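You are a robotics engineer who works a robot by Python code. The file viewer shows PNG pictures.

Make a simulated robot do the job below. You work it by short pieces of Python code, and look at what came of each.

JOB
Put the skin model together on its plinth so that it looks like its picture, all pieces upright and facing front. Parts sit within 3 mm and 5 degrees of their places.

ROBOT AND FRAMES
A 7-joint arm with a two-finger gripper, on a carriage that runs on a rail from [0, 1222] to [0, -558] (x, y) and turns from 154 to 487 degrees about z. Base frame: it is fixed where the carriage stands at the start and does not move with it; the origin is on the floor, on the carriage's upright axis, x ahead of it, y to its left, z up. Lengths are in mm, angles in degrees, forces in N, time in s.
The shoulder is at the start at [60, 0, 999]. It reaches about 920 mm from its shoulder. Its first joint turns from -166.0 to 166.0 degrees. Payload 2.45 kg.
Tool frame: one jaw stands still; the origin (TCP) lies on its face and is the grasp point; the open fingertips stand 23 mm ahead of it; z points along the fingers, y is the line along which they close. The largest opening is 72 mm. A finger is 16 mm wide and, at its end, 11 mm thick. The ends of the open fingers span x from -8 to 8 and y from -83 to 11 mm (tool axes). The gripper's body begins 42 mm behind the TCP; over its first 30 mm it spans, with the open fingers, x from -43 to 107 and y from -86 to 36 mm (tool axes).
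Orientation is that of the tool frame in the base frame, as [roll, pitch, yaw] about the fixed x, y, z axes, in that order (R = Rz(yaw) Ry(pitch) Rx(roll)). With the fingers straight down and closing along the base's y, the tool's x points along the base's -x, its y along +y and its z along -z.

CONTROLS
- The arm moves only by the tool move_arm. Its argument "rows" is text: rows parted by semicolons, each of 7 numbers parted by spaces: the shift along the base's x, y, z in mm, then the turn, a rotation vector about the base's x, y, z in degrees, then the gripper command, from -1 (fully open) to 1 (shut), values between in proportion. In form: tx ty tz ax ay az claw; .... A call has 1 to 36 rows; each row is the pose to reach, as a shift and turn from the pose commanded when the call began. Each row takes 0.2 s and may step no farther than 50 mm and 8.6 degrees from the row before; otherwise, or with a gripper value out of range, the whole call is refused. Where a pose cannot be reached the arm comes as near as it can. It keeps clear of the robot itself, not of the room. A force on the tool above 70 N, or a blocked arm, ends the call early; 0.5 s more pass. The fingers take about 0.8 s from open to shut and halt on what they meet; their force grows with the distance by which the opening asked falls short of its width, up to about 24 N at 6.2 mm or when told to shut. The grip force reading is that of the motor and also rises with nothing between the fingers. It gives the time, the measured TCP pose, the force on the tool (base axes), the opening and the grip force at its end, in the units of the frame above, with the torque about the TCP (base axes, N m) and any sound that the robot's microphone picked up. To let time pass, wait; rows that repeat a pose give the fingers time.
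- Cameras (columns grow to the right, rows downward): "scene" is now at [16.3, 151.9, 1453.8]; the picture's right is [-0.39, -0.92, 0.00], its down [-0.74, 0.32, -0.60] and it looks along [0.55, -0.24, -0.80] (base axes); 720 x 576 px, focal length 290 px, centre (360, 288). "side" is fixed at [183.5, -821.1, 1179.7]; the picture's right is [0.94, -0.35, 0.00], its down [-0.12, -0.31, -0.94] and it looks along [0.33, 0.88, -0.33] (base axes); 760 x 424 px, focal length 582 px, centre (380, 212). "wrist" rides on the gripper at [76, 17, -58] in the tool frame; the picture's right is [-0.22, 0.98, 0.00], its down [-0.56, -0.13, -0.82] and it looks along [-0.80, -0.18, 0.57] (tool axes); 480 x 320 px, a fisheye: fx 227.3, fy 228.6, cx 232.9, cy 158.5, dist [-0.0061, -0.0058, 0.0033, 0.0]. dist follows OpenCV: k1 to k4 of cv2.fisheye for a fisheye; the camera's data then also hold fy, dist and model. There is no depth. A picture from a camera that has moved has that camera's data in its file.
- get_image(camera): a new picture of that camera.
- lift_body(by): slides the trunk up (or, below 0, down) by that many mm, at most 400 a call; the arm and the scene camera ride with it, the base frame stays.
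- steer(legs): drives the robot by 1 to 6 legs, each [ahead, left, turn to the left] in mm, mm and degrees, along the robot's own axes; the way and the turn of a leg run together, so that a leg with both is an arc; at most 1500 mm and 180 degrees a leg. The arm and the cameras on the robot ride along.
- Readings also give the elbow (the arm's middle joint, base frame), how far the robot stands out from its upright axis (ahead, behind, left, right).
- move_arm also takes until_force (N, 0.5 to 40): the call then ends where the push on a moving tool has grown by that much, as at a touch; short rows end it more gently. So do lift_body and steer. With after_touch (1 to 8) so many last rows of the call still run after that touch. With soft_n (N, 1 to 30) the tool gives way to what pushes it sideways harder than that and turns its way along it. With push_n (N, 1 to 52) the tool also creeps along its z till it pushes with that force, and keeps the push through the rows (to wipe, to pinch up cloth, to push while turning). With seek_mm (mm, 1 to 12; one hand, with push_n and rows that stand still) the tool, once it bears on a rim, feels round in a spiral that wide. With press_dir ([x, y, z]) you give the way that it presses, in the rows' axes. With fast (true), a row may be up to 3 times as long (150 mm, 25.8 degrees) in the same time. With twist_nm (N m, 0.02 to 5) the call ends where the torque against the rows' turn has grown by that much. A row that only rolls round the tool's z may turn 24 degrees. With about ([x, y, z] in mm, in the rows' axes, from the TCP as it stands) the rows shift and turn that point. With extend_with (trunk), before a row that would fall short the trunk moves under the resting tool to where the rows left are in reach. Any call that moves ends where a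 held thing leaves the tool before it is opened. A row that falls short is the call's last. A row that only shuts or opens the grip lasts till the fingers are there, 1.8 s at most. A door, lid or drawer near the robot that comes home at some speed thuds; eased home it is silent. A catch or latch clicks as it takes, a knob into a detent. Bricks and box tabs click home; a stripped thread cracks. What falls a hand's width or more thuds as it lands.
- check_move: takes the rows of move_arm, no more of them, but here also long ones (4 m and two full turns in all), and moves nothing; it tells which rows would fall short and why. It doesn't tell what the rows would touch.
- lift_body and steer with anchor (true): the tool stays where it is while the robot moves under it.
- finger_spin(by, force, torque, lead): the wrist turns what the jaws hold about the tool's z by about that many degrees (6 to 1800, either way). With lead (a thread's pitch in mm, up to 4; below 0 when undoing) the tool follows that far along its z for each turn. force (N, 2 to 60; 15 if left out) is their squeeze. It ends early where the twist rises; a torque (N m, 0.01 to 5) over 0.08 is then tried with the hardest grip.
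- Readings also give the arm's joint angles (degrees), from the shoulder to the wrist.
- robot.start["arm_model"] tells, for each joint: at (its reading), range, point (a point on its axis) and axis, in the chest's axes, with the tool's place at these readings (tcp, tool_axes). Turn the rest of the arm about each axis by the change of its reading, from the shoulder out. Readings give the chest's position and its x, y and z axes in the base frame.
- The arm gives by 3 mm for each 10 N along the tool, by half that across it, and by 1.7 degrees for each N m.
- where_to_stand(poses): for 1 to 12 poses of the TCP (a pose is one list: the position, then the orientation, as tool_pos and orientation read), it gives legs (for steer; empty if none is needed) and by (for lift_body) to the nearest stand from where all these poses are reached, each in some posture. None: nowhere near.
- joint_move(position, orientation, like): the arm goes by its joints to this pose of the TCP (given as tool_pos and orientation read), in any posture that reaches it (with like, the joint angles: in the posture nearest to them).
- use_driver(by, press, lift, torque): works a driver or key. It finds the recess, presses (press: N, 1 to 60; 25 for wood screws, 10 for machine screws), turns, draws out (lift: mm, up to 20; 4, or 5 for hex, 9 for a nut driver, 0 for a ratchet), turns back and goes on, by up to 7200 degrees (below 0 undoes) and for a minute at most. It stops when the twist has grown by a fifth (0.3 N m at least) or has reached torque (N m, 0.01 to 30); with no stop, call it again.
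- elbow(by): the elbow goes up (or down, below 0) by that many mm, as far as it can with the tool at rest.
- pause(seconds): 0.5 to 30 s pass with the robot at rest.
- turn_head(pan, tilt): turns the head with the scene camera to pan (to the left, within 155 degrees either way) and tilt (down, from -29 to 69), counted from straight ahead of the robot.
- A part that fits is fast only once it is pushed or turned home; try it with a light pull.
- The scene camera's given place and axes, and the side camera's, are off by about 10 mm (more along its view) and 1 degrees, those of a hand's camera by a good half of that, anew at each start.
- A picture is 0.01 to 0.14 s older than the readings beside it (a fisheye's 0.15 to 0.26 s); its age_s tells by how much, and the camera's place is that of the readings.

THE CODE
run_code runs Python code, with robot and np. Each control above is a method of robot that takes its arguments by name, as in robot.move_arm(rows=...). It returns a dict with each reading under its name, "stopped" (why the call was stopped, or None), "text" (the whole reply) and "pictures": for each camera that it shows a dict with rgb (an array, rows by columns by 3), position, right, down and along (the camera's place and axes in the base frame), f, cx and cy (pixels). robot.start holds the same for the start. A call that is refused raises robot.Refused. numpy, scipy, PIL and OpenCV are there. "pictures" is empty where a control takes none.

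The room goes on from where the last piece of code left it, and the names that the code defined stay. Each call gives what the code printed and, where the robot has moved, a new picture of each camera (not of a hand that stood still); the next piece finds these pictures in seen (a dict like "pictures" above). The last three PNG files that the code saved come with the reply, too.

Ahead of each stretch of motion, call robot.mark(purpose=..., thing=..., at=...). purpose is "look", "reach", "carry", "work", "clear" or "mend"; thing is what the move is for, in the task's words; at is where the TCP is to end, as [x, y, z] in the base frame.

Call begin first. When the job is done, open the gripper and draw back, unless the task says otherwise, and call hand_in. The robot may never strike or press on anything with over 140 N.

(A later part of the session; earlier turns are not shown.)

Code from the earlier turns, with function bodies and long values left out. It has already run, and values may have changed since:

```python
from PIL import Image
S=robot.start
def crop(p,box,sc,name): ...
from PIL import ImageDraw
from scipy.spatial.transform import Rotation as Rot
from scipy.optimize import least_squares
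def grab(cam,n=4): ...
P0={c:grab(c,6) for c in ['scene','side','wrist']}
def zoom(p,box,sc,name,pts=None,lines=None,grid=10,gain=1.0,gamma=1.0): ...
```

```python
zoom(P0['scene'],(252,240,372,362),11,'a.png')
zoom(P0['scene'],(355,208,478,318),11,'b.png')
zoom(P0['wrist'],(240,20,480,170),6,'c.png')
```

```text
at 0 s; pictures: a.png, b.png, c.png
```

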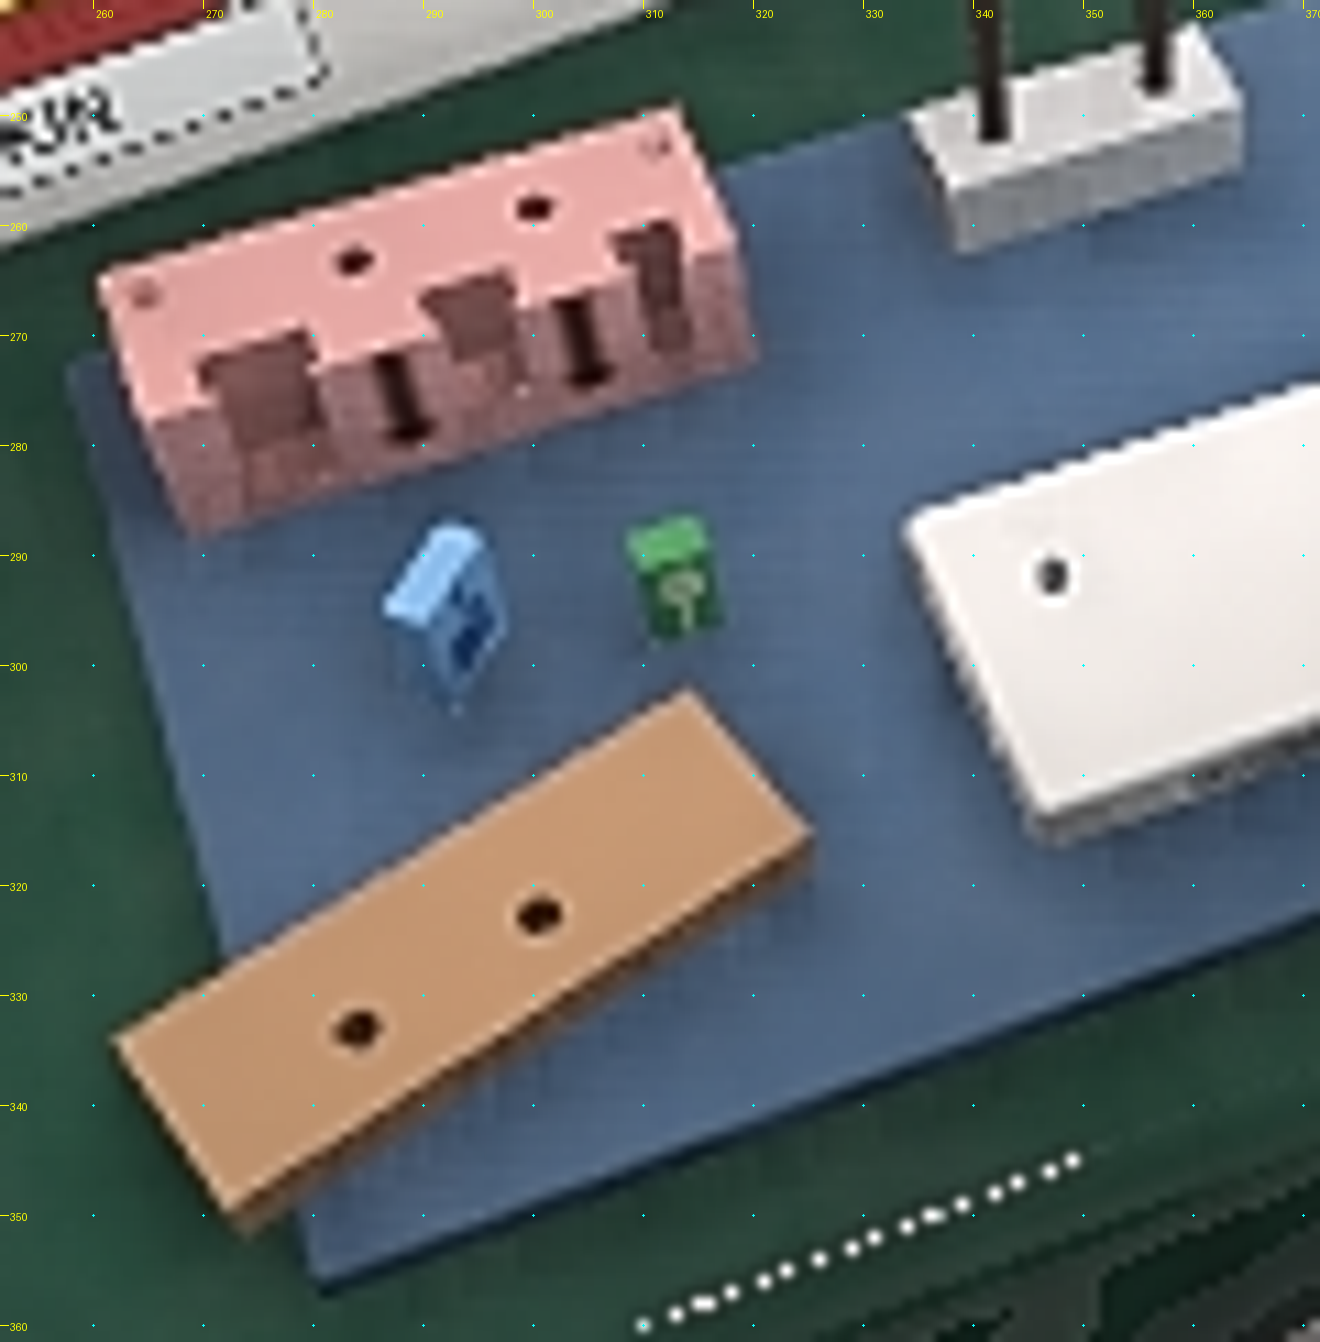

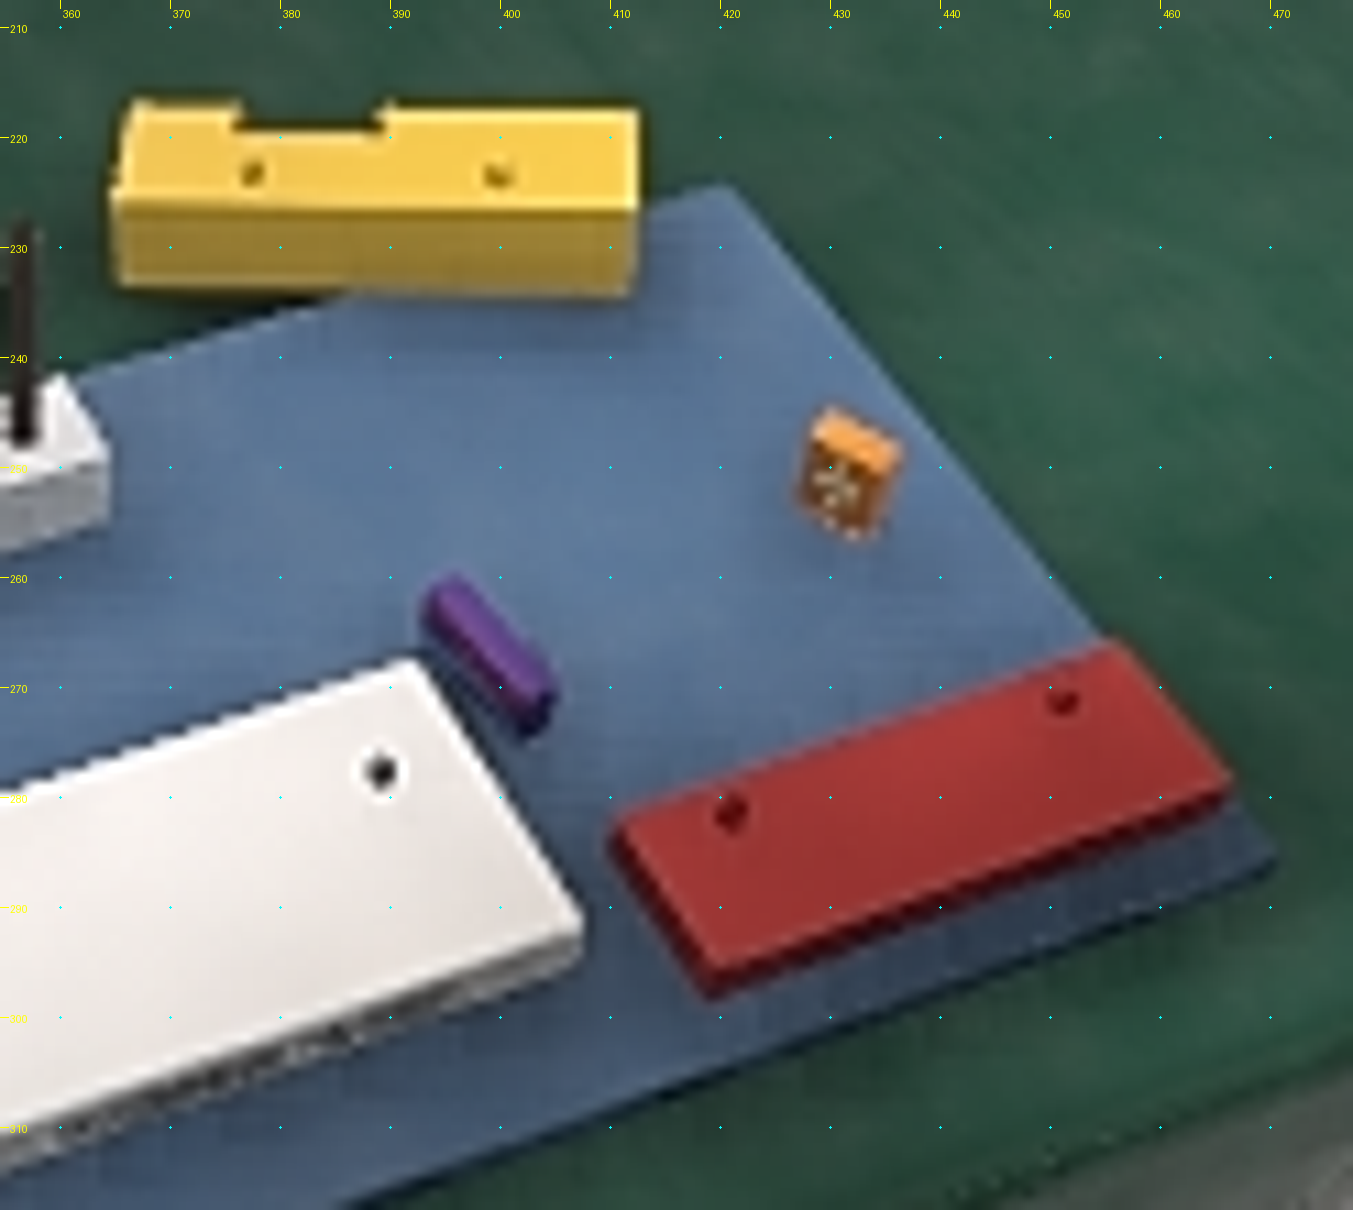

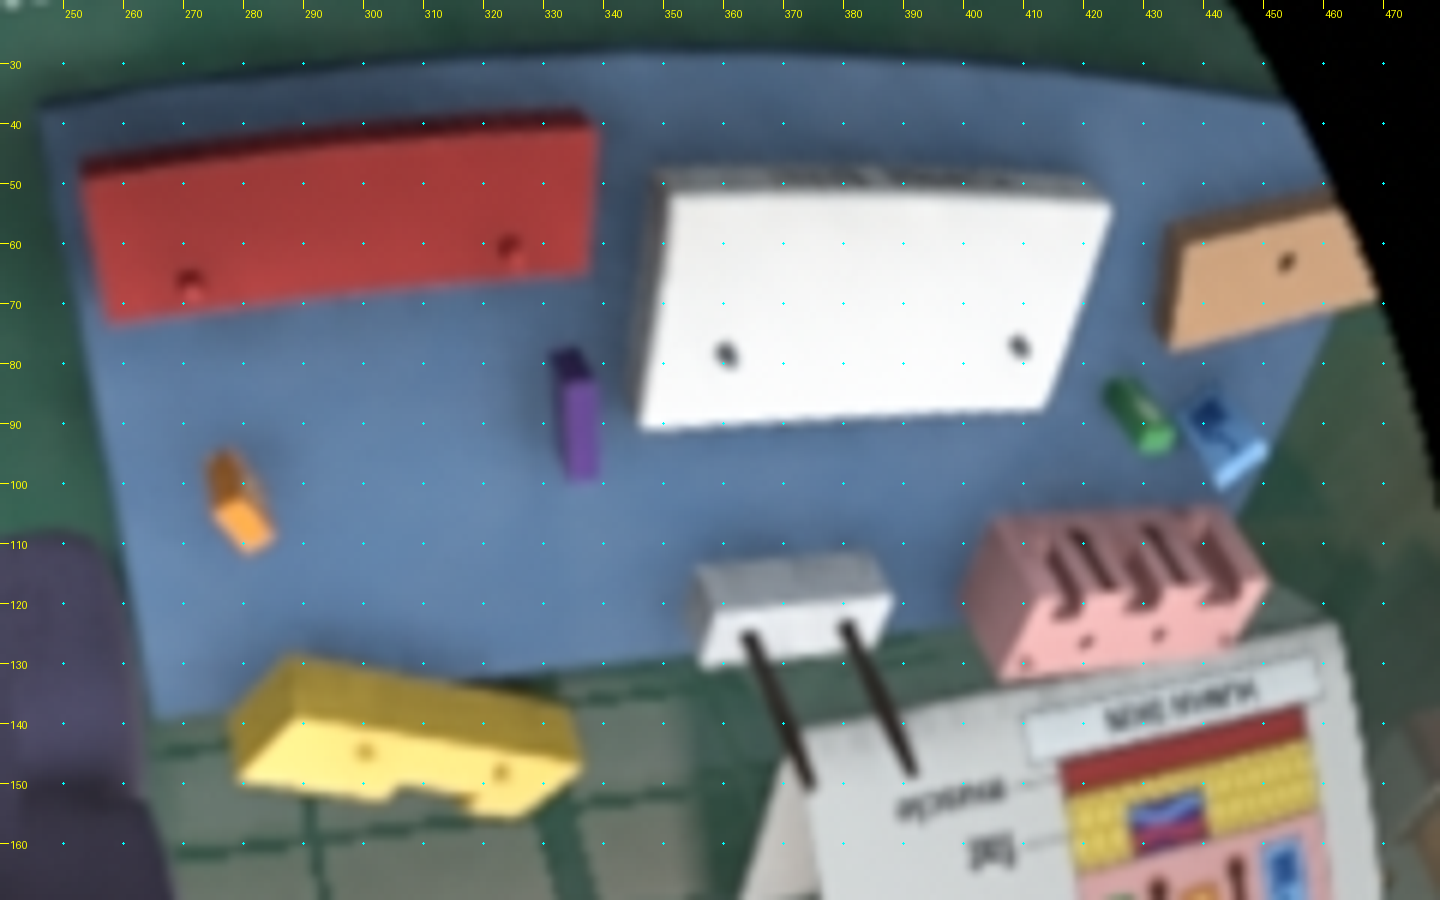

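```python
def Rrpy(o): return Rot.from_euler('xyz',o,degrees=True).as_matrix()
def Rv(v): return Rot.from_rotvec(np.radians(v)).as_matrix()
def camRt(p):
    R=np.stack([p['right'],p['down'],p['along']],1); U,_,Vt=np.linalg.svd(R); return U@Vt,np.array(p['position'],float)
def campose(p,d=None):
    R,t=camRt(p)
    if d is not None: t=t+R@d[:3]; R=R@Rv(d[3:6])
    return R,t
def projRt(p,R,t,X):
    c=(np.atleast_2d(X)-t)@R
    if p.get('model')=='fisheye':
        r=np.hypot(c[:,0],c[:,1])+1e-12; th=np.arctan2(r,c[:,2]); k=p['dist']
        td=th*(1+k[0]*th**2+k[1]*th**4+k[2]*th**6+k[3]*th**8)
        return np.stack([p['cx']+p['f']*td*c[:,0]/r,p['cy']+p['fy']*td*c[:,1]/r],1)
    return np.stack([p['cx']-.5+p['f']*c[:,0]/c[:,2],p['cy']-.5+p['f']*c[:,1]/c[:,2]],1)
def proj(p,X,d=None):
    R,t=campose(p,d); return projRt(p,R,t,X)
def raycam(p,uv):
    if p.get('model')=='fisheye':
        a=np.array([(uv[0]-p['cx'])/p['f'],(uv[1]-p['cy'])/p['fy']]); td=np.linalg.norm(a)+1e-12; th=td;k=p['dist']
        for i in range(10): th=td/(1+k[0]*th**2+k[1]*th**4+k[2]*th**6)
        return np.array([*(a/td*np.sin(th)),np.cos(th)])
    c=np.array([(uv[0]-p['cx']+.5)/p['f'],(uv[1]-p['cy']+.5)/p['f'],1]); return c/np.linalg.norm(c)
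def ray(p,uv,d=None):
    R,t=campose(p,d); return t,R@raycam(p,uv)
def tri(rays):
    A=np.zeros((3,3));b=np.zeros(3)
    for t,v in rays:
        M=np.eye(3)-np.outer(v,v);A+=M;b+=M@t
    X=np.linalg.solve(A,b); return X,[np.linalg.norm(np.cross(X-t,v)) for t,v in rays]
def Z(o,sc): return lambda x,y:(x/sc+o[0]-.5,y/sc+o[1]-.5)
sa,sb,sc_=Z((285,180),8),Z((355,285),8),Z((450,190),7)
ea,eb=Z((252,240),11),Z((355,208),11); wa=Z((240,20),6)
# corner code: F/B, L/R, T/D
OBS={'side':{
 'epi':{'FLT':sa(88,279),'BLT':sa(285,231),'BRT':sa(647,428),'FRT':sa(437,484),'FRD':sa(437,546),'BRD':sa(647,489),'FLD':sa(90,337),'hL':sa(259,314),'hR':sa(367,376)},
 'plinth':{'FLT':sa(418,567),'BLT':sa(870,502),'BRT':sa(1254,889),'FRT':sa(728,982),'FRD':sa(728,1082),'pL':sa(755,553),'pR':sa(1008,829)},
 'derm':{'FLT':sa(920,90),'BRT':sa(1422,269),'FRT':sa(1197,297),'FRD':sa(1195,508),'BRD':sa(1416,476),'FLD':sa(921,280),'hL':sa(1153,150),'hR':sa(1244,215),'pL':sa(1092,68),'pR':sa(1348,246)},
 'blue':{'FLT':sa(679,231),'FRT':sa(797,238),'BRT':sa(815,231),'BLT':sa(695,215),'FLD':sa(680,392)},
 'green':{'FLT':sa(757,329),'FRT':sa(778,357),'BRT':sa(831,349),'BLT':sa(805,323),'FRD':sa(778,499),'BRD':sa(831,491)},
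 'mus':{'FLT':sb(88,267),'BLT':sb(401,208),'BRT':sb(848,756),'FRT':sb(480,846),'FRD':sb(478,945),'BRD':sb(842,852),'FLD':sb(89,355),'pL':sb(389,290),'pR':sb(669,648)},
 'ves':{'FLT':sb(648,153),'FRT':sb(881,85),'BRT':sb(843,60),'BLT':sb(610,123),'FLD':sb(648,260),'FRD':sb(879,190),'BLD':sb(609,228)},
 'orange':{'FLT':sb(1243,464),'FRT':sb(1328,396),'BRT':sb(1260,370),'BLT':sb(1172,434),'FLD':sb(1230,635),'FRD':sb(1316,563),'BLD':sb(1161,600)},
 'mat':{'FRT':sb(385,1030),'BRT':sc_(1268,1160)},
 'hold':{'FLT':sc_(63,359),'FRT':sc_(256,506),'BRT':sc_(390,483),'FRD':sc_(252,620),'BRD':sc_(384,594),'FLD':sc_(63,466)},
 'fat':{'BRT':sc_(771,524),'FRT':sc_(1030,568),'FLT':sc_(1205,896),'BLT':sc_(893,836),'BLD':sc_(853,994),'FLD':sc_(1163,1054),'BRD':sc_(741,655),'pR':sc_(868,594),'pL':sc_(932,741)}},
 'scene':{
 'epi':{'FLT':ea(229,1213),'BLT':ea(111,1043),'BRT':ea(688,687),'FRT':ea(813,829),'hL':ea(357,1029),'hR':ea(539,915)},
 'derm':{'FLT':ea(143,417),'BLT':ea(96,275),'BRT':ea(677,103),'FRT':ea(740,243),'FLD':ea(192,543),'FRD':ea(760,360),'hL':ea(353,261),'hR':ea(534,208),'pL':ea(143,291),'pR':ea(655,146)},
 'plinth':{'FLT':ea(1038,818),'BLT':ea(902,520),'BRT':eb(411,655),'FRT':eb(588,922),'pL':ea(1052,575),'pR':eb(381,771)},
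 'blue':{'FLT':ea(420,627),'BLT':ea(383,604),'BRT':ea(447,521),'FRT':ea(484,538)},
 'green':{'FLT':ea(637,570),'BLT':ea(625,533),'BRT':ea(697,513),'FRT':ea(710,548)},
 'mus':{'FLT':eb(712,970),'BLT':eb(613,819),'BRT':eb(1117,636),'FRT':eb(1237,776),'FLD':eb(708,1003),'pL':eb(732,812),'pR':eb(1063,698)},
 'ves':{'BRT':eb(424,587),'FRT':eb(458,571),'FLT':eb(558,681),'BLT':eb(524,698)},
 'orange':{'BRT':eb(808,430),'FRT':eb(832,404),'FLT':eb(906,447),'BLT':eb(884,474),'BLD':eb(866,545),'BRD':eb(794,498)},
 'mat':{'FLT':ea(320,1280),'BLT':ea(66,364),'BRT':eb(724,181),'FRT':eb(1278,855)},
 'hold':{'FLT':ea(948,188),'BLT':ea(906,113),'BRT':ea(1196,25),'FRT':ea(1243,99),'FLD':ea(958,256),'FRD':ea(1242,165)},
 'fat':{'BRT':eb(111,201),'FRT':eb(134,102),'FLT':eb(640,108),'BLT':eb(640,210),'BLD':eb(631,297),'BRD':eb(118,286),'pR':eb(252,172),'pL':eb(498,175)}},
 'wrist':{
 'mus':{'FRT':wa(80,180),'FLT':wa(600,126),'BLT':wa(589,272),'BRT':wa(107,326),'pR':wa(191,285),'pL':wa(511,250)},
 'plinth':{'FRT':wa(670,191),'FLT':wa(1115,203),'BLT':wa(1044,409),'BRT':wa(638,431),'pR':wa(727,355),'pL':wa(1019,347)},
 'epi':{'FRT':wa(1184,243),'BRT':wa(1169,353),'hR':wa(1287,262)},
 'derm':{'BRT':wa(1001,681),'FRT':wa(1037,600),'FLT':wa(1270,580),'hR':wa(1087,642),'hL':wa(1159,635)},
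 'fat':{'BLT':wa(294,716),'FLT':wa(235,782),'BRT':wa(583,766),'FRT':wa(522,819),'BLD':wa(285,652)},
 'mat':{'FRT':wa(38,106),'BRT':wa(155,720)},
 'hold':{'FRT':wa(714,608),'FLT':wa(894,594),'BRT':wa(700,668)},
 'ves':{'FLT':wa(564,380),'BLT':wa(596,377),'FRT':wa(567,482),'BRT':wa(599,480)},
 'orange':{'FLT':wa(212,513),'BLT':wa(240,496),'BRT':wa(275,538),'FRT':wa(248,556)}}}
for o in OBS['side']:
    keys=set(k for c in OBS for k in OBS[c].get(o,{}))
    for k in sorted(keys):
        rs=[ray(P0[c],OBS[c][o][k]) for c in OBS if k in OBS[c].get(o,{})]
        if len(rs)>1:
            X,e=tri(rs); print(o,k,X.round(1),np.round(e,1))
```

```text
epi BLT [446.1 244.4 794.4] [12.1 12.1]
epi BRT [485.9  91.6 794.9] [12.9 10.3  4.6]
epi FLT [392.9 229.  794.2] [11.8 11.8]
epi FRT [432.7  76.8 795.4] [12.8  9.3  5. ]
epi hL [426.1 190.9 794.1] [11.2 11.2]
epi hR [436.4 144.6 795.8] [12.8 10.   4.8]
plinth BLT [511.9  25.1 798.6] [13.6 10.8  5.3]
plinth BRT [ 511.9 -161.9  797.7] [11.8  9.7  4.2]
plinth FLT [413.3  26.4 799.5] [12.9 10.7  4.6]
plinth FRT [ 412.8 -161.4  798.5] [12.2  9.8  4.2]
plinth pL [476.4  -3.2 803.5] [12.8 10.5  4.1]
plinth pR [ 476.1 -133.9  802.6] [12.4 10.4  4.2]
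derm BRT [648.2  38.4 828.1] [14.2  9.6  7.1]
derm FLD [597.3 195.5 777.6] [12.6 12.6]
derm FLT [593.9 196.3 829.4] [13.7  9.1  6.1]
derm FRD [597.   35.7 778.1] [12.2 12.2]
derm FRT [593.7  37.9 828. ] [14.1 10.5  5.1]
derm hL [627.6 134.  828. ] [14.5 10.3  5.9]
derm hR [627.5  84.7 827.5] [14.5 10.3  6. ]
derm pL [638.8 185.3 831.2] [12.4 12.4]
derm pR [637.6  45.9 830. ] [12.8 12.8]
blue BLT [523.5 153.8 818.5] [10.8 10.8]
blue BRT [544.4 132.2 818. ] [12.1 12.1]
blue FLT [516.  147.1 816.8] [12.1 12.1]
blue FRT [536.2 125.  818.9] [13.2 13.2]
green BLT [526.8  91.6 812.1] [11.4 11.4]
green BRT [525.5  72.9 812.5] [11.6 11.6]
green FLT [515.1  92.3 811.8] [11.8 11.8]
green FRT [513.4  73.4 812.3] [11.3 11.3]
mus BLT [ 444.6 -186.5  792.9] [12.5 11.   4.7]
mus BRT [ 445.3 -346.3  791.7] [10.8 10.   4.1]
mus FLD [ 391.3 -189.7  776.7] [10.4 10.4]
mus FLT [ 390.5 -185.3  792.8] [11.6 10.   4.1]
mus FRT [ 390.6 -346.   791.9] [10.6 10.   4.1]
mus pL [ 431.6 -214.8  795.8] [11.4 10.4  4.2]
mus pR [ 431.6 -318.1  794.5] [11.  10.9  4. ]
ves BLT [ 485.5 -182.   798.5] [12.1  9.8  4.8]
ves BRT [ 532.9 -176.   798.5] [12.4 10.4  4.9]
ves FLT [ 487.  -193.5  798. ] [12.3  9.3  5.1]
ves FRT [ 534.  -187.8  798.3] [12.8  9.9  4.8]
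orange BLD [ 515.1 -315.4  777.6] [12. 12.]
orange BLT [ 514.9 -311.5  805.4] [12.6 10.8  5. ]
orange BRT [ 537.4 -300.6  805.5] [12.2 10.1  5.3]
orange FLT [ 520.6 -322.2  805.9] [12.1 10.4  5.2]
orange FRT [ 542.6 -311.3  806.7] [11.5 10.   5.4]
mat BRT [ 669.9 -356.8  773.9] [13.4 10.4  6.5]
mat FRT [ 373.6 -353.9  772.9] [11.   9.6  4.1]
hold BRT [ 642.9 -114.8  804.7] [13.8 10.4  5.7]
hold FLD [611.8 -29.1 777.4] [12.1 12.1]
hold FLT [609.  -25.2 805.3] [13.8  9.3  6.4]
hold FRD [ 611.8 -118.1  777.5] [11.7 11.7]
hold FRT [ 608.8 -114.9  804.2] [14.3  9.1  6.8]
fat BLD [ 627.5 -297.5  782. ] [14.  10.6  6.5]
fat BLT [ 631.7 -298.2  813.3] [14.1 10.5  6.3]
fat BRD [ 706.8 -163.7  772.5] [12.6 12.6]
fat BRT [ 709.9 -159.7  801.9] [14.9 10.2  6.8]
fat FLT [ 678.6 -325.5  807.1] [13.4 10.3  6.8]
fat FRT [ 755.5 -186.3  796.5] [15.6 10.6  9.5]
fat pL [ 665.6 -271.9  812.6] [12. 12.]
fat pR [ 702.4 -206.6  807.2] [12.3 12.3]
at 0 s; pictures: none, as the robot has not moved
```

```python
def toolT(r): return Rrpy(r['orientation']),np.array(r['tool_pos'],float)
Rt0,tt0=toolT(S)
def boxlines(lo,hi):
    L=[]
    import itertools
    for ax in range(3):
        o=[a for a in range(3) if a!=ax]
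        for s in itertools.product([0,1],[0,1]):
            a=np.zeros(3);b=np.zeros(3);a[ax]=lo[ax];b[ax]=hi[ax]
            for k,si in zip(o,s): a[k]=b[k]=[lo,hi][si][k]
            L.append(np.linspace(a,b,12))
    return L
FL=boxlines([-8,0,-42],[8,11,23])+boxlines([-8,-83,-42],[8,-72,23])
zoom(P0['side'],(230,0,360,175),7,'a.png',lines=[proj(P0['side'],l@Rt0.T+tt0) for l in FL],gamma=.7)
zoom(P0['wrist'],(40,90,320,270),5,'b.png',lines=[proj(P0['wrist'],l@Rt0.T+tt0) for l in FL],gamma=.7)
Rc,tc=camRt(P0['wrist']); print((tc-tt0)@Rt0, Rt0.T@Rc)
zoom(P0['side'],(415,65,620,250),7,'c.png',grid=0)
```

```text
[ 77.3         16.50225126 -58.57128736] [[-0.21797721 -0.5593642  -0.79974848]
 [ 0.97595334 -0.12408598 -0.17921426]
 [ 0.00100847 -0.81958182  0.57296128]]
at 0 s; pictures: a.png, b.png, c.png
```

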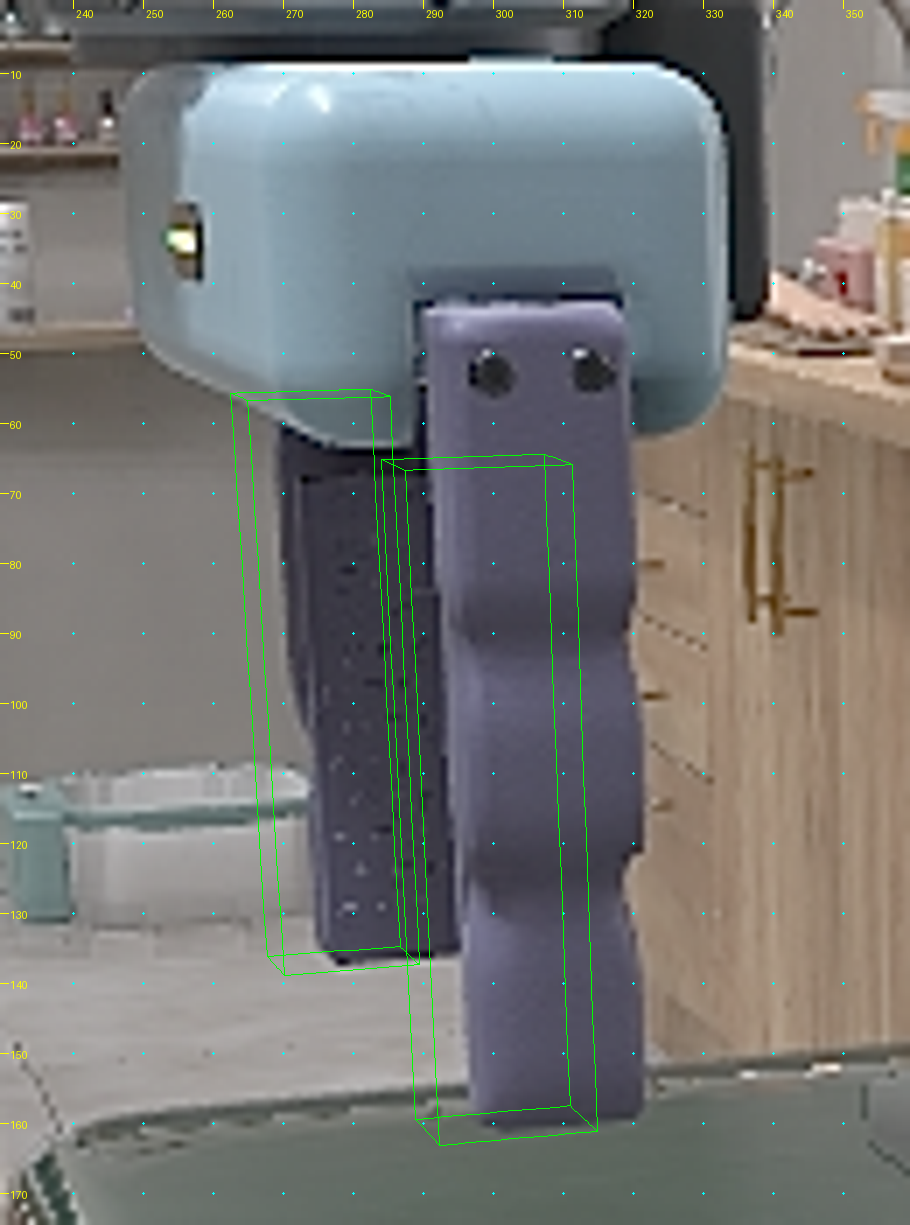

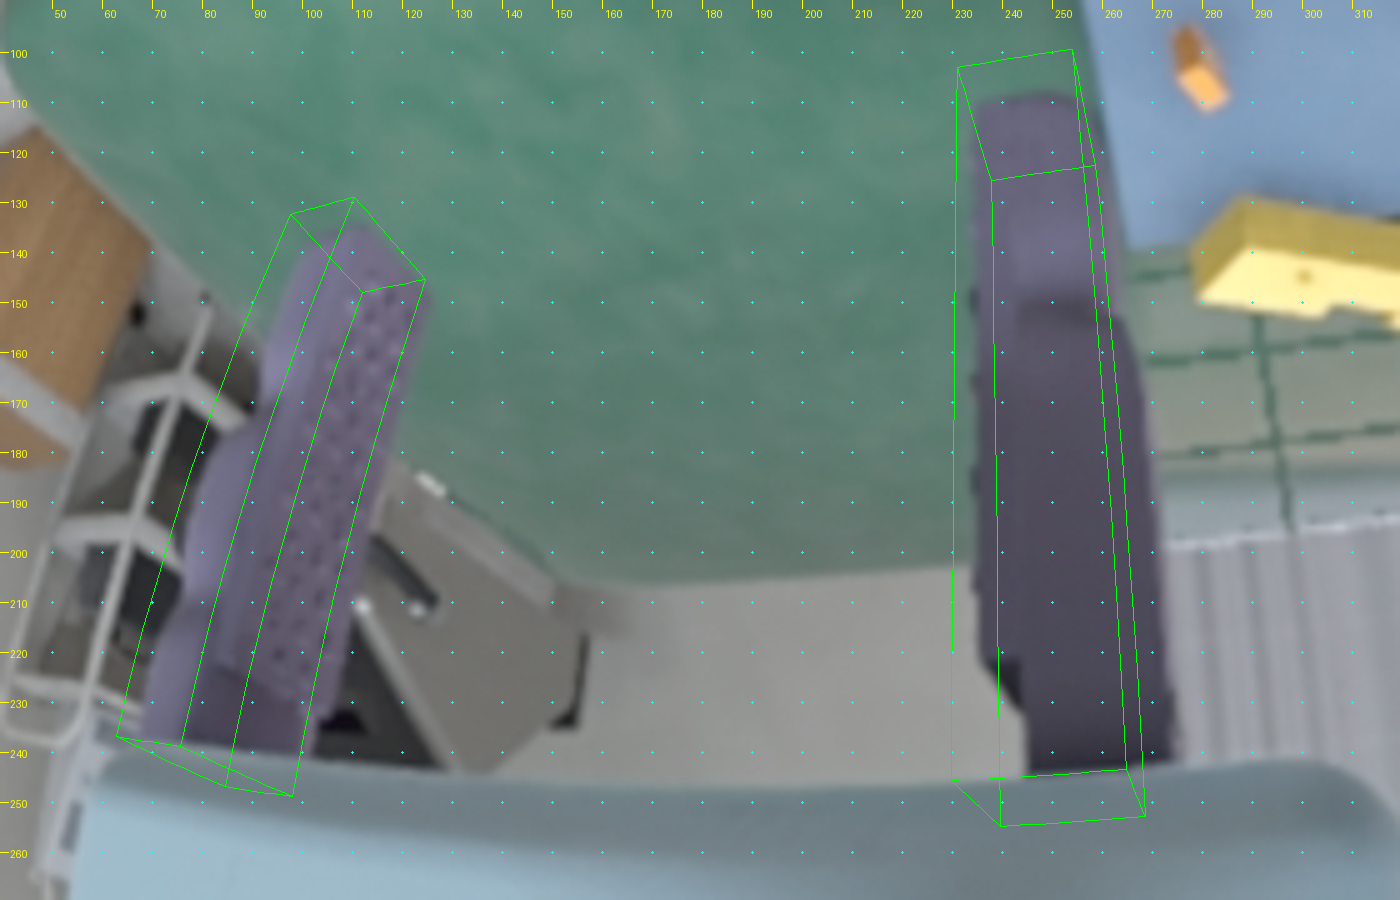

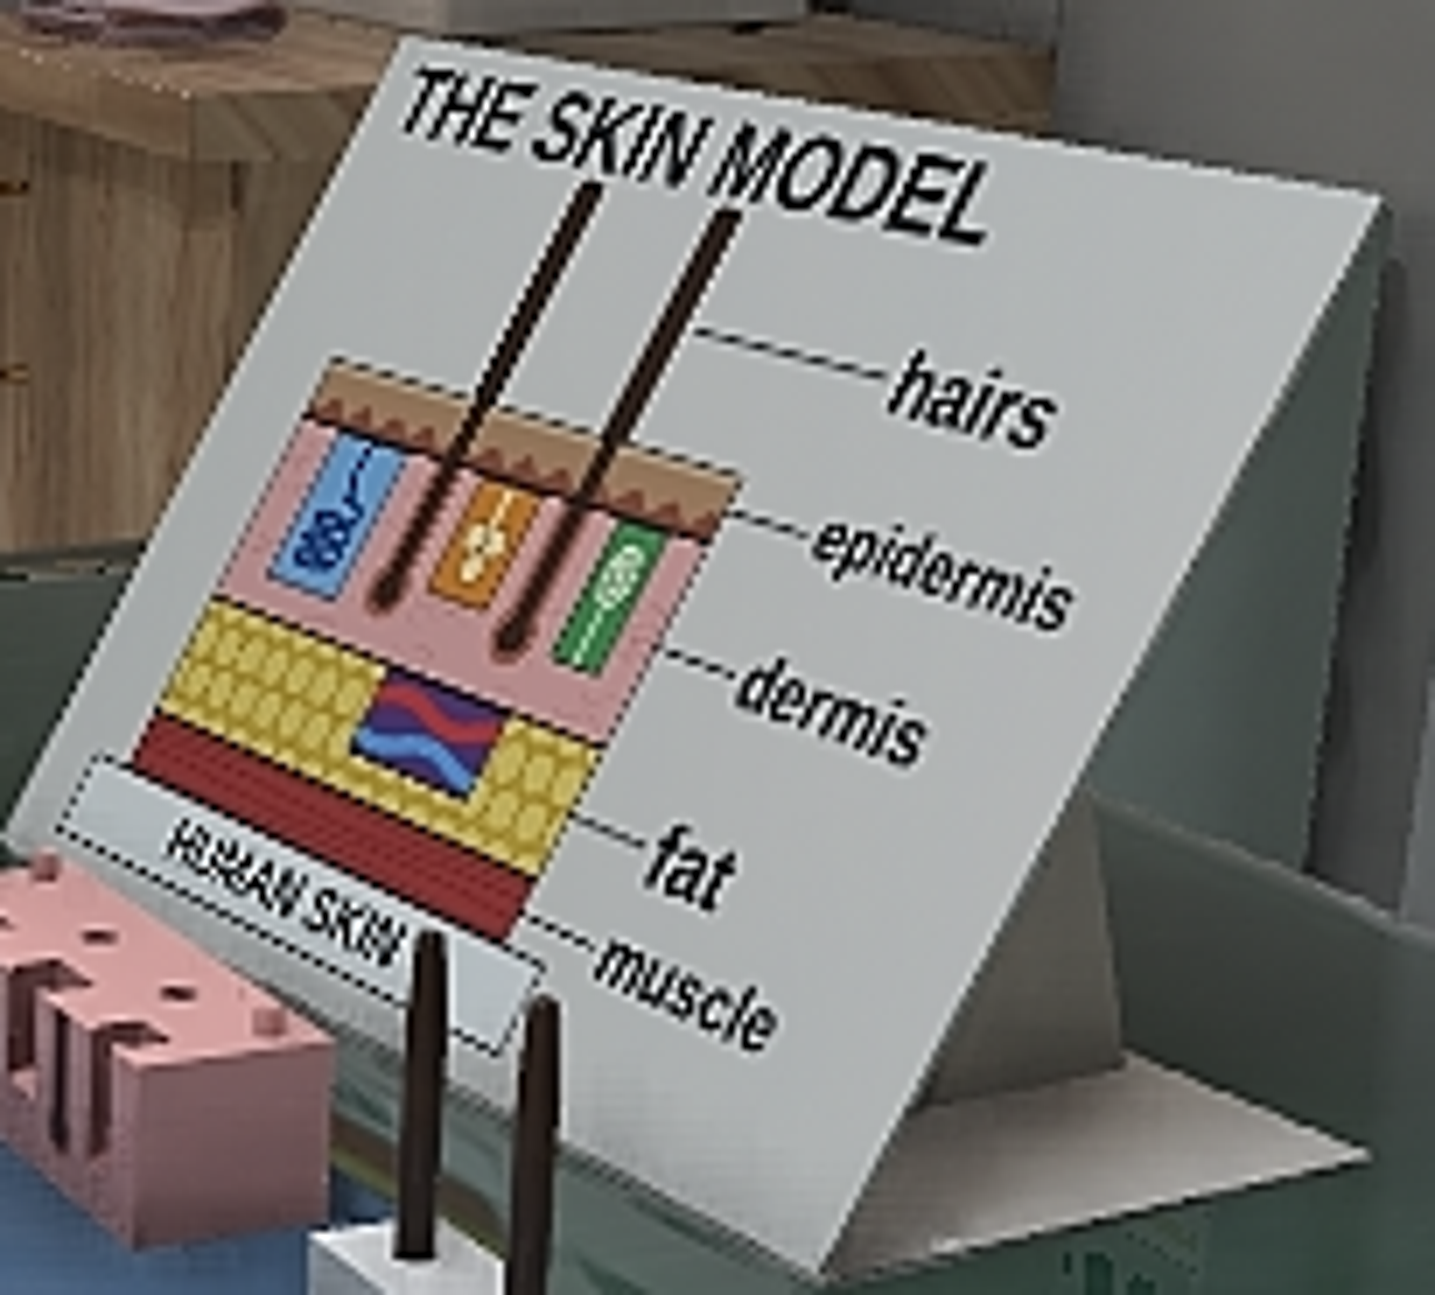

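```python
PAR={};PRI={}
def setp(n,v,s=None,c=None):
    PAR[n]=np.array(v,float).reshape(-1)
    if s is not None: PRI[n]=(PAR[n].copy() if c is None else np.array(c,float),np.ones(len(PAR[n]))*np.array(s,float))
setp('c_side',np.zeros(6),[7,7,12,.8,.8,.8]);setp('c_scene',np.zeros(6),[7,7,12,.8,.8,.8]);setp('c_wrist',np.zeros(6),[3,3,6,.5,.5,.5])
setp('zmat',[775],50)
setp('d_layer',[54,160],10)
for n,h in dict(mus=16,fat=32,derm=50,epi=16).items(): setp('h_'+n,[h],10)
for n,d in dict(plinth=[98,186,20],blue=[12,30,40],green=[12,18,34],orange=[12,24,28],ves=[12,48,22],hold=[34,90,28],mat=[300,570,8]).items(): setp('d_'+n,d,20)
setp('p_plinth',[14,65,-65],10);setp('p_mus',[14,52,-52],10);setp('p_fat',[14,38,-38],10);setp('p_derm',[17,70,-70],10);setp('holes',[6,17,-32],10)
setp('pegh',[3.5],1)
def dims(ty,P):
    return np.r_[P['d_layer'],P['h_'+ty]] if 'h_'+ty in P else P['d_'+ty]
def geom(ty,P):
    D,W,H=dims(ty,P); g={}
    for a,x in (('F',-D/2),('B',D/2)):
        for b,y in (('L',W/2),('R',-W/2)):
            g[a+b+'T']=(x,y,H);g[a+b+'D']=(x,y,0)
    if 'p_'+ty in P:
        q=P['p_'+ty]; g['pL']=(q[0],q[1],H+P['pegh'][0]);g['pR']=(q[0],q[2],H+P['pegh'][0])
    if ty in('derm','epi'):
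        q=P['holes']; g['hL']=(q[0],q[1],H);g['hR']=(q[0],q[2],H)
    return g
INST={}  # name -> (type, mode)
def addinst(name,ty,mode,v,s=None):
    INST[name]=(ty,mode); setp('x_'+name,v,s if s is not None else 100)
def pose(name,P,view=None):
    ty,mode=INST[name]; v=P['x_'+name]
    if mode=='mat': return Rv([0,0,v[2]]),np.array([v[0],v[1],P['zmat'][0]])
    if mode=='under': return Rv([0,0,v[2]]),np.array([v[0],v[1],P['zmat'][0]-P['d_mat'][2]])
    if mode=='free': return Rv([v[4],v[5],0])@Rv([0,0,v[3]]),v[:3].copy()
    if mode=='hand':
        R,t=view['tool']; return R@Rv([v[4],v[5],0])@np.diag([-1,1,-1.])@Rv([0,0,v[3]]),t+R@v[:3]
    if isinstance(mode,tuple): # stacked
        z=P['zmat'][0]+sum(s*dims(k,P)[2] for s,k in mode); return Rv([0,0,v[2]]),np.array([v[0],v[1],z])
for n,v in dict(plinth=[462,-68,0],mus=[418,-266,0],derm=[621,117,0],epi=[439,160,15],blue=[530,139,43],green=[520,82,-3],orange=[529,-311,116],ves=[510,-185,97],hold=[626,-70,0]).items(): addinst(n,n,'mat',v)
addinst('mat','mat','under',[520,-70,0]); addinst('fat','fat','free',[690,-243,775,150,0,0])
PRI['d_mat'][1][2]=0.01
VIEWS={}
for c in P0:
    v=dict(P0[c]); v['cam']=c; v['tool']=(Rt0,tt0); v['pts']=[]; v['edges']={}; v['toolpts']=[]
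    for o,dd in OBS[c].items():
        for k,uv in dd.items(): v['pts'].append((o,k,np.array(uv),0.5 if o!='plinth' or k[0]=='p' else 0.8))
    VIEWS[c+'0']=v
za=Z((230,0),7)
VIEWS['side0']['toolpts']=[([0,-83,21.5],za(565,1124),2.),([8,0,22],za(331,964),1.5)]
def viewpose(v,P):
    R,t=campose(v,P['c_'+v['cam']])
    if v.get('jit') in P:
        j=P[v['jit']]; c=v['tool'][1]; J=Rv(j[3:]); R=J@R; t=c+J@(t-c)+j[:3]
    return R,t
def world(name,P,view=None):
    R,t=pose(name,P,view); g=geom(INST[name][0],P); return {k:i for i,k in enumerate(g)},np.array(list(g.values()))@R.T+t
def viewres(v,P,cache):
    R,t=viewpose(v,P); out=[]
    def W(o):
        if INST[o][1]=='hand': return world(o,P,v)
        if o not in cache: cache[o]=world(o,P)
        return cache[o]
    if v['pts']:
        X=np.array([W(o)[1][W(o)[0][k]] for o,k,_,_ in v['pts']])
        out.append(((projRt(v,R,t,X)-np.array([q[2] for q in v['pts']]))/np.array([q[3] for q in v['pts']])[:,None]).ravel())
    for x,uv,s in v['toolpts']:
        out.append((projRt(v,R,t,v['tool'][0]@np.array(x,float)+v['tool'][1])[0]-uv)/s)
    for o,e in v['edges'].items():
        if len(e['t'])==0: continue
        X=W(o)[1]; X=X[e['i']]*(1-e['t'][:,None])+X[e['j']]*e['t'][:,None]
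        out.append(((projRt(v,R,t,X)-e['uv'])*e['n']).sum(1)/e['s'])
    return np.concatenate(out) if out else np.zeros(0)
SIG={}
def solve(names=None,views=None,verbose=True):
    names=list(PAR) if names is None else names; views=list(VIEWS) if views is None else views
    sz=[len(PAR[n]) for n in names]; ix=np.r_[0,np.cumsum(sz)]
    def unpack(x):
        P=dict(PAR)
        for i,n in enumerate(names): P[n]=x[ix[i]:ix[i+1]]
        return P
    def f(x):
        P=unpack(x); cache={}
        r=np.concatenate([viewres(VIEWS[k],P,cache) for k in views])
        r=r/np.sqrt(np.sqrt(1+(r/1.5)**2)) # soft robust
        return np.concatenate([r]+[(P[n]-PRI[n][0])/PRI[n][1] for n in names if n in PRI]+[np.atleast_1d(g(P)) for g in EXTRA.values()])
    s=least_squares(f,np.concatenate([PAR[n] for n in names]),x_scale='jac',max_nfev=15,ftol=1e-5)
    P=unpack(s.x); PAR.update({n:P[n].copy() for n in names})
    sd=np.sqrt(np.diag(np.linalg.pinv(s.jac.T@s.jac)))
    for i,n in enumerate(names): SIG[n]=sd[ix[i]:ix[i+1]]
    if verbose: print({k:round(float(np.sqrt(np.mean(np.r_[viewres(VIEWS[k],PAR,{}),0]**2))),2) for k in views})
EXTRA={}
def show(*pre):
    for n in PAR:
        if not pre or any(n.startswith(p) for p in pre): print(n,PAR[n].round(2),'+-',SIG.get(n,np.zeros(1)).round(2))
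np.set_printoptions(suppress=True,linewidth=160)
import time; t0=time.time(); solve(); print(time.time()-t0); show()
```

```text
{'scene0': 1.52, 'side0': 2.1, 'wrist0': 1.46}
0.8058590888977051
c_side [-0.95 -3.29  6.31 -0.44 -0.7   0.34] +- [2.66 1.28 6.31 0.11 0.31 0.16]
c_scene [-4.57 -4.4  -0.87  0.34 -0.11 -0.23] +- [5.19 4.02 6.46 0.24 0.28 0.27]
c_wrist [-1.12 -0.11 -2.71 -0.7  -0.12 -0.15] +- [2.68 1.91 2.1  0.21 0.31 0.22]
zmat [780.48] +- [3.53]
d_layer [ 54.4  159.24] +- [0.67 1.72]
h_mus [15.45] +- [0.47]
h_fat [31.19] +- [0.62]
h_derm [49.03] +- [0.74]
h_epi [15.41] +- [0.63]
d_plinth [ 97.95 187.19  20.83] +- [1.46 2.37 0.69]
d_blue [10.61 30.06 39.62] +- [1.17 0.91 0.81]
d_green [11.93 18.15 33.96] +- [0.73 1.14 0.7 ]
d_orange [11.66 24.44 29.23] +- [0.45 0.66 0.55]
d_ves [11.64 47.55 20.54] +- [0.62 0.8  0.53]
d_hold [33.5  89.24 26.89] +- [0.83 1.27 0.62]
d_mat [294.34 572.44   8.  ] +- [3.5  6.12 0.01]
p_plinth [ 14.3   65.89 -65.13] +- [0.74 1.38 1.27]
p_mus [ 13.67  51.16 -52.02] +- [0.51 0.95 0.89]
p_fat [ 13.83  37.35 -37.52] +- [0.63 1.41 1.5 ]
p_derm [ 13.86  70.5  -68.41] +- [0.86 1.53 1.46]
holes [  6.23  19.7  -26.12] +- [0.88 1.43 1.53]
pegh [3.18] +- [0.39]
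x_plinth [461.95 -66.6   -0.02] +- [3.09 4.39 0.4 ]
x_mus [ 417.84 -264.94    0.13] +- [2.2  3.26 0.35]
x_derm [620.08 119.63   0.03] +- [5.07 6.19 0.42]
x_epi [436.83 163.71  15.63] +- [3.83 6.23 0.41]
x_blue [526.1  143.39  45.45] +- [4.35 6.18 2.14]
x_green [516.61  86.88  -3.39] +- [4.05 5.66 2.27]
x_orange [ 528.91 -309.    117.22] +- [3.25 3.53 1.06]
x_ves [ 509.89 -182.64   97.79] +- [3.2  3.8  0.85]
x_hold [625.19 -67.45   0.39] +- [4.6 4.8 0.6]
x_mat [520.36 -68.22   0.01] +- [3.66 4.57 0.33]
x_fat [ 689.1  -239.18  777.39  150.57   -0.22    8.32] +- [5.05 4.29 3.67 0.37 0.28 0.46]
at 0 s; pictures: none, as the robot has not moved
```

```python
from scipy.ndimage import map_coordinates, gaussian_filter1d
NRM={'F':(-1,0,0),'B':(1,0,0),'L':(0,1,0),'R':(0,-1,0),'T':(0,0,1),'D':(0,0,-1)}
BOXE=[]
cs=[a+b+c for a in'FB' for b in'LR' for c in'TD']
for i,a in enumerate(cs):
    for b in cs[i+1:]:
        com=[x for x,y in zip(a,b) if x==y]
        if len(com)==2: BOXE.append((a,b,com))
XE={}
def edgesof(ty): return BOXE+XE.get(ty,[])
def hitbox(C,X,R,t,lo,hi):
    o=(C-t)@R; d=(X-C)@R
    with np.errstate(divide='ignore',invalid='ignore'):
        a=(lo-o)/d; b=(hi-o)/d
    t0=np.minimum(a,b).max(1); t1=np.maximum(a,b).min(1)
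    return (t0<t1)&(t0<1)&(t1>0)
def occluded(v,C,X,own):
    m=np.zeros(len(X),bool)
    for o in v['objs']:
        ty=INST[o][0]
        if o==own or ty=='mat': continue
        R,t=pose(o,PAR,v); D,W,H=dims(ty,PAR); e=-0.6
        m|=hitbox(C,X,R,t,np.array([-D/2-e,-W/2-e,-e]),np.array([D/2+e,W/2+e,H+e]))
        e=2.0; L=np.linalg.norm(X-C,axis=1)[:,None]
        Xl=(X-t)@R; far=(np.abs(Xl-[0,0,H/2])-[D/2,W/2,H/2]).max(1)>3
        m|=far&hitbox(C,X,R,t,np.array([-D/2-e,-W/2-e,-e]),np.array([D/2+e,W/2+e,H+e]))
    R,t=v['tool']; g=v.get('gap',72)
    for lo,hi in (([-10,-2,-45],[10,17,25]),([-10,-g-18,-45],[10,-g+2,25]),([-30,-88,-100],[30,38,-40])):
        m|=hitbox(C,X,R,t,np.array(lo,float),np.array(hi,float))
    if v['cam']!='wrist':
        for lo,hi in (([-45,-45,-300],[45,45,-60]),([0,-10,-100],[107,40,-42])):
            m|=hitbox(C,X,R,t,np.array(lo,float),np.array(hi,float))
    return m
def skipedge(ty,a,b,Xl): return np.zeros(len(Xl),bool)
def measure(vn,objs=None,rad=2.0,thr=6,step=3):
    v=VIEWS[vn]; R,t=viewpose(v,PAR); img=v['rgb'].astype(float); Hh,Ww=img.shape[:2]
    Y=img@np.array([.299,.587,.114]); cw=0.9 if v['cam']=='wrist' else 0.35
    ch=[Y,cw*(img[...,0]-Y)*.713,cw*(img[...,2]-Y)*.564]
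    for o in (objs or v['objs']):
        ty=INST[o][0]; Ro,to=pose(o,PAR,v); idx,X=world(o,PAR,v); E=dict(i=[],j=[],t=[],uv=[],n=[],s=[])
        vis=[]
        for a,b,fs in edgesof(ty):
            A,B=X[idx[a]],X[idx[b]]; dv=t-(A+B)/2; dv/=np.linalg.norm(dv)
            fr=[(Ro@NRM[f])@dv for f in fs]
            if max(fr)<0.0: continue
            vis.append((a,b,fs,projRt(v,R,t,np.linspace(A,B,150))))
        for a,b,fs,pl in vis:
            if ty=='mat' and 'T' not in fs: continue
            A,B=X[idx[a]],X[idx[b]]
            cum=np.r_[0,np.cumsum(np.linalg.norm(np.diff(pl,axis=0),axis=1))]; Lp=cum[-1]
            if Lp<5 or Lp>3000: continue
            n=int(np.clip((Lp-4)/step,1,24)); mg=min(max(2.,.04*Lp),6); ts=np.interp(mg+(np.arange(n)+.5)/n*(Lp-2*mg),cum,np.linspace(0,1,150))
            Xs=A+(B-A)*ts[:,None]; uv=projRt(v,R,t,Xs); tg=projRt(v,R,t,Xs+(B-A)*1e-3)-uv; tg/=np.linalg.norm(tg,axis=1)[:,None]
            nn=np.stack([-tg[:,1],tg[:,0]],1)
            bad=occluded(v,t,Xs,o)|skipedge(ty,a,b,(Xs-to)@Ro)|(uv[:,0]<5)|(uv[:,1]<5)|(uv[:,0]>Ww-6)|(uv[:,1]>Hh-6)|(((Xs-t)@R)[:,2]<5)
            if v['cam']=='wrist': bad|=np.hypot(uv[:,0]-v['cx'],uv[:,1]-v['cy'])>240
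            oth=np.concatenate([q[3] for q in vis if (q[0],q[1])!=(a,b)])
            for k in np.where(~bad)[0]:
                dmin=np.linalg.norm(oth-uv[k],axis=1).min()
                if dmin<(3.0 if v['cam']=='wrist' else 2.0): continue
                r=min(rad,max(dmin/2,1.2))
                ss=np.arange(-r-2,r+2.01,.25); pts=uv[k]+ss[:,None,None]*nn[k]+np.linspace(-1.3,1.3,5)[None,:,None]*tg[k]
                g=np.sqrt(sum(gaussian_filter1d(map_coordinates(c,[pts[...,1],pts[...,0]],order=1,mode='nearest').mean(1),2.4,order=1)**2 for c in ch))*4
                cand=[m for m in range(1,len(ss)-1) if abs(ss[m])<=r and g[m]>=g[m-1] and g[m]>=g[m+1] and g[m]>thr]
                if not cand: continue
                m=max(cand,key=lambda m:g[m]); s=ss[m]+.25*.5*(g[m-1]-g[m+1])/(g[m-1]-2*g[m]+g[m+1]-1e-9)
                dist=np.linalg.norm(Xs[k]-t); sg=0.45
                if ty in('plinth','mat','hold'): sg=np.hypot(0.7,1.5*v['f']/dist)
                if 'D' in fs and INST[o][1]!='hand': sg*=1.5
                for kk,val in zip(('i','j','t','uv','n','s'),(idx[a],idx[b],ts[k],uv[k]+s*nn[k],nn[k],sg)): E[kk].append(val)
        v['edges'][o]={k:np.array(x) for k,x in E.items()}
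def overlay(vn,box,sc,name,objs=None,dots=True,extra=None,**kw):
    v=VIEWS[vn]; R,t=viewpose(v,PAR); L=[];pts=[]
    for o in (objs or v['objs']):
        ty=INST[o][0]; Ro,to=pose(o,PAR,v); idx,X=world(o,PAR,v)
        for a,b,fs in edgesof(ty):
            A,B=X[idx[a]],X[idx[b]]
            if max((Ro@NRM[f])@(t-A) for f in fs)>0: L.append(projRt(v,R,t,np.linspace(A,B,20)))
        for k in idx:
            if k[0] in'ph': pts.append(projRt(v,R,t,X[idx[k]])[0])
    for l in (extra or []): L.append(projRt(v,R,t,l))
    im=zoom(v,box,sc,name,pts=pts,lines=L,**kw)
    if dots:
        d=ImageDraw.Draw(im)
        for o,e in v['edges'].items():
            for u in e['uv']:
                x,y=(u[0]+.5-box[0])*sc,(u[1]+.5-box[1])*sc; d.ellipse([x-1.5,y-1.5,x+1.5,y+1.5],fill=(255,0,255))
        im.save(name)
CUR=['mat','plinth','mus','fat','derm','epi','blue','green','orange','ves','hold']
for v in VIEWS.values():
    v['objs']=list(CUR); v['pts']=[(o,k,uv,s*1.6) for o,k,uv,s in v['pts']]
for it in range(2):
    for vn in VIEWS: measure(vn)
    solve()
show()
overlay('side0',(280,175,640,424),4,'a.png',grid=0);overlay('scene0',(250,205,480,365),6,'b.png',grid=0);overlay('wrist0',(240,20,480,170),6,'c.png',grid=0)
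```

```text
{'scene0': 0.64, 'side0': 0.74, 'wrist0': 0.68}
{'scene0': 0.64, 'side0': 0.75, 'wrist0': 0.67}
c_side [-0.79 -3.07  7.99 -0.37 -0.74  0.29] +- [2.59 1.17 5.98 0.07 0.3  0.13]
c_scene [-6.34 -4.55  0.6   0.38  0.09 -0.38] +- [4.91 3.32 6.17 0.17 0.23 0.26]
c_wrist [-1.74 -1.32 -3.72 -0.87 -0.1  -0.14] +- [2.64 1.49 1.71 0.15 0.28 0.19]
zmat [782.07] +- [3.27]
d_layer [ 54.2  158.78] +- [0.58 1.65]
h_mus [15.2] +- [0.25]
h_fat [30.99] +- [0.4]
h_derm [48.84] +- [0.57]
h_epi [15.56] +- [0.32]
d_plinth [ 97.77 187.66  19.46] +- [1.12 2.1  0.46]
d_blue [11.63 29.41 39.07] +- [0.95 0.75 0.63]
d_green [12.37 16.69 33.64] +- [0.51 1.45 0.69]
d_orange [11.43 23.77 29.1 ] +- [0.3  0.7  0.48]
d_ves [11.63 47.07 20.86] +- [0.39 0.73 0.35]
d_hold [33.64 88.97 26.79] +- [0.74 1.4  0.57]
d_mat [293.51 572.01   8.  ] +- [3.22 5.92 0.01]
p_plinth [ 14.19  65.22 -65.5 ] +- [0.85 1.73 1.56]
p_mus [ 13.58  50.98 -51.99] +- [0.66 1.24 1.11]
p_fat [ 13.87  37.41 -37.17] +- [0.83 1.98 2.14]
p_derm [ 13.83  69.05 -69.22] +- [1.17 2.02 1.97]
holes [  6.24  20.02 -26.18] +- [1.17 1.98 1.97]
pegh [3.61] +- [0.48]
x_plinth [461.57 -66.48   0.06] +- [2.86 4.22 0.36]
x_mus [ 417.22 -265.46    0.03] +- [2.   3.11 0.32]
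x_derm [618.42 119.34   0.21] +- [4.72 5.98 0.34]
x_epi [436.03 161.68  15.71] +- [3.57 5.98 0.36]
x_blue [525.1  142.29  44.04] +- [4.07 5.99 2.18]
x_green [515.91  86.21  -5.33] +- [3.8  5.54 2.37]
x_orange [ 527.79 -309.27  117.32] +- [2.99 3.4  1.05]
x_ves [ 508.92 -183.36   97.96] +- [2.96 3.66 0.83]
x_hold [624.   -68.02   0.24] +- [4.29 4.67 0.62]
x_mat [518.83 -69.26   0.07] +- [3.36 4.36 0.33]
x_fat [ 687.77 -239.28  779.1   150.74   -0.27    8.15] +- [4.66 4.13 3.36 0.33 0.16 0.23]
at 0 s; pictures: a.png, b.png, c.png
```

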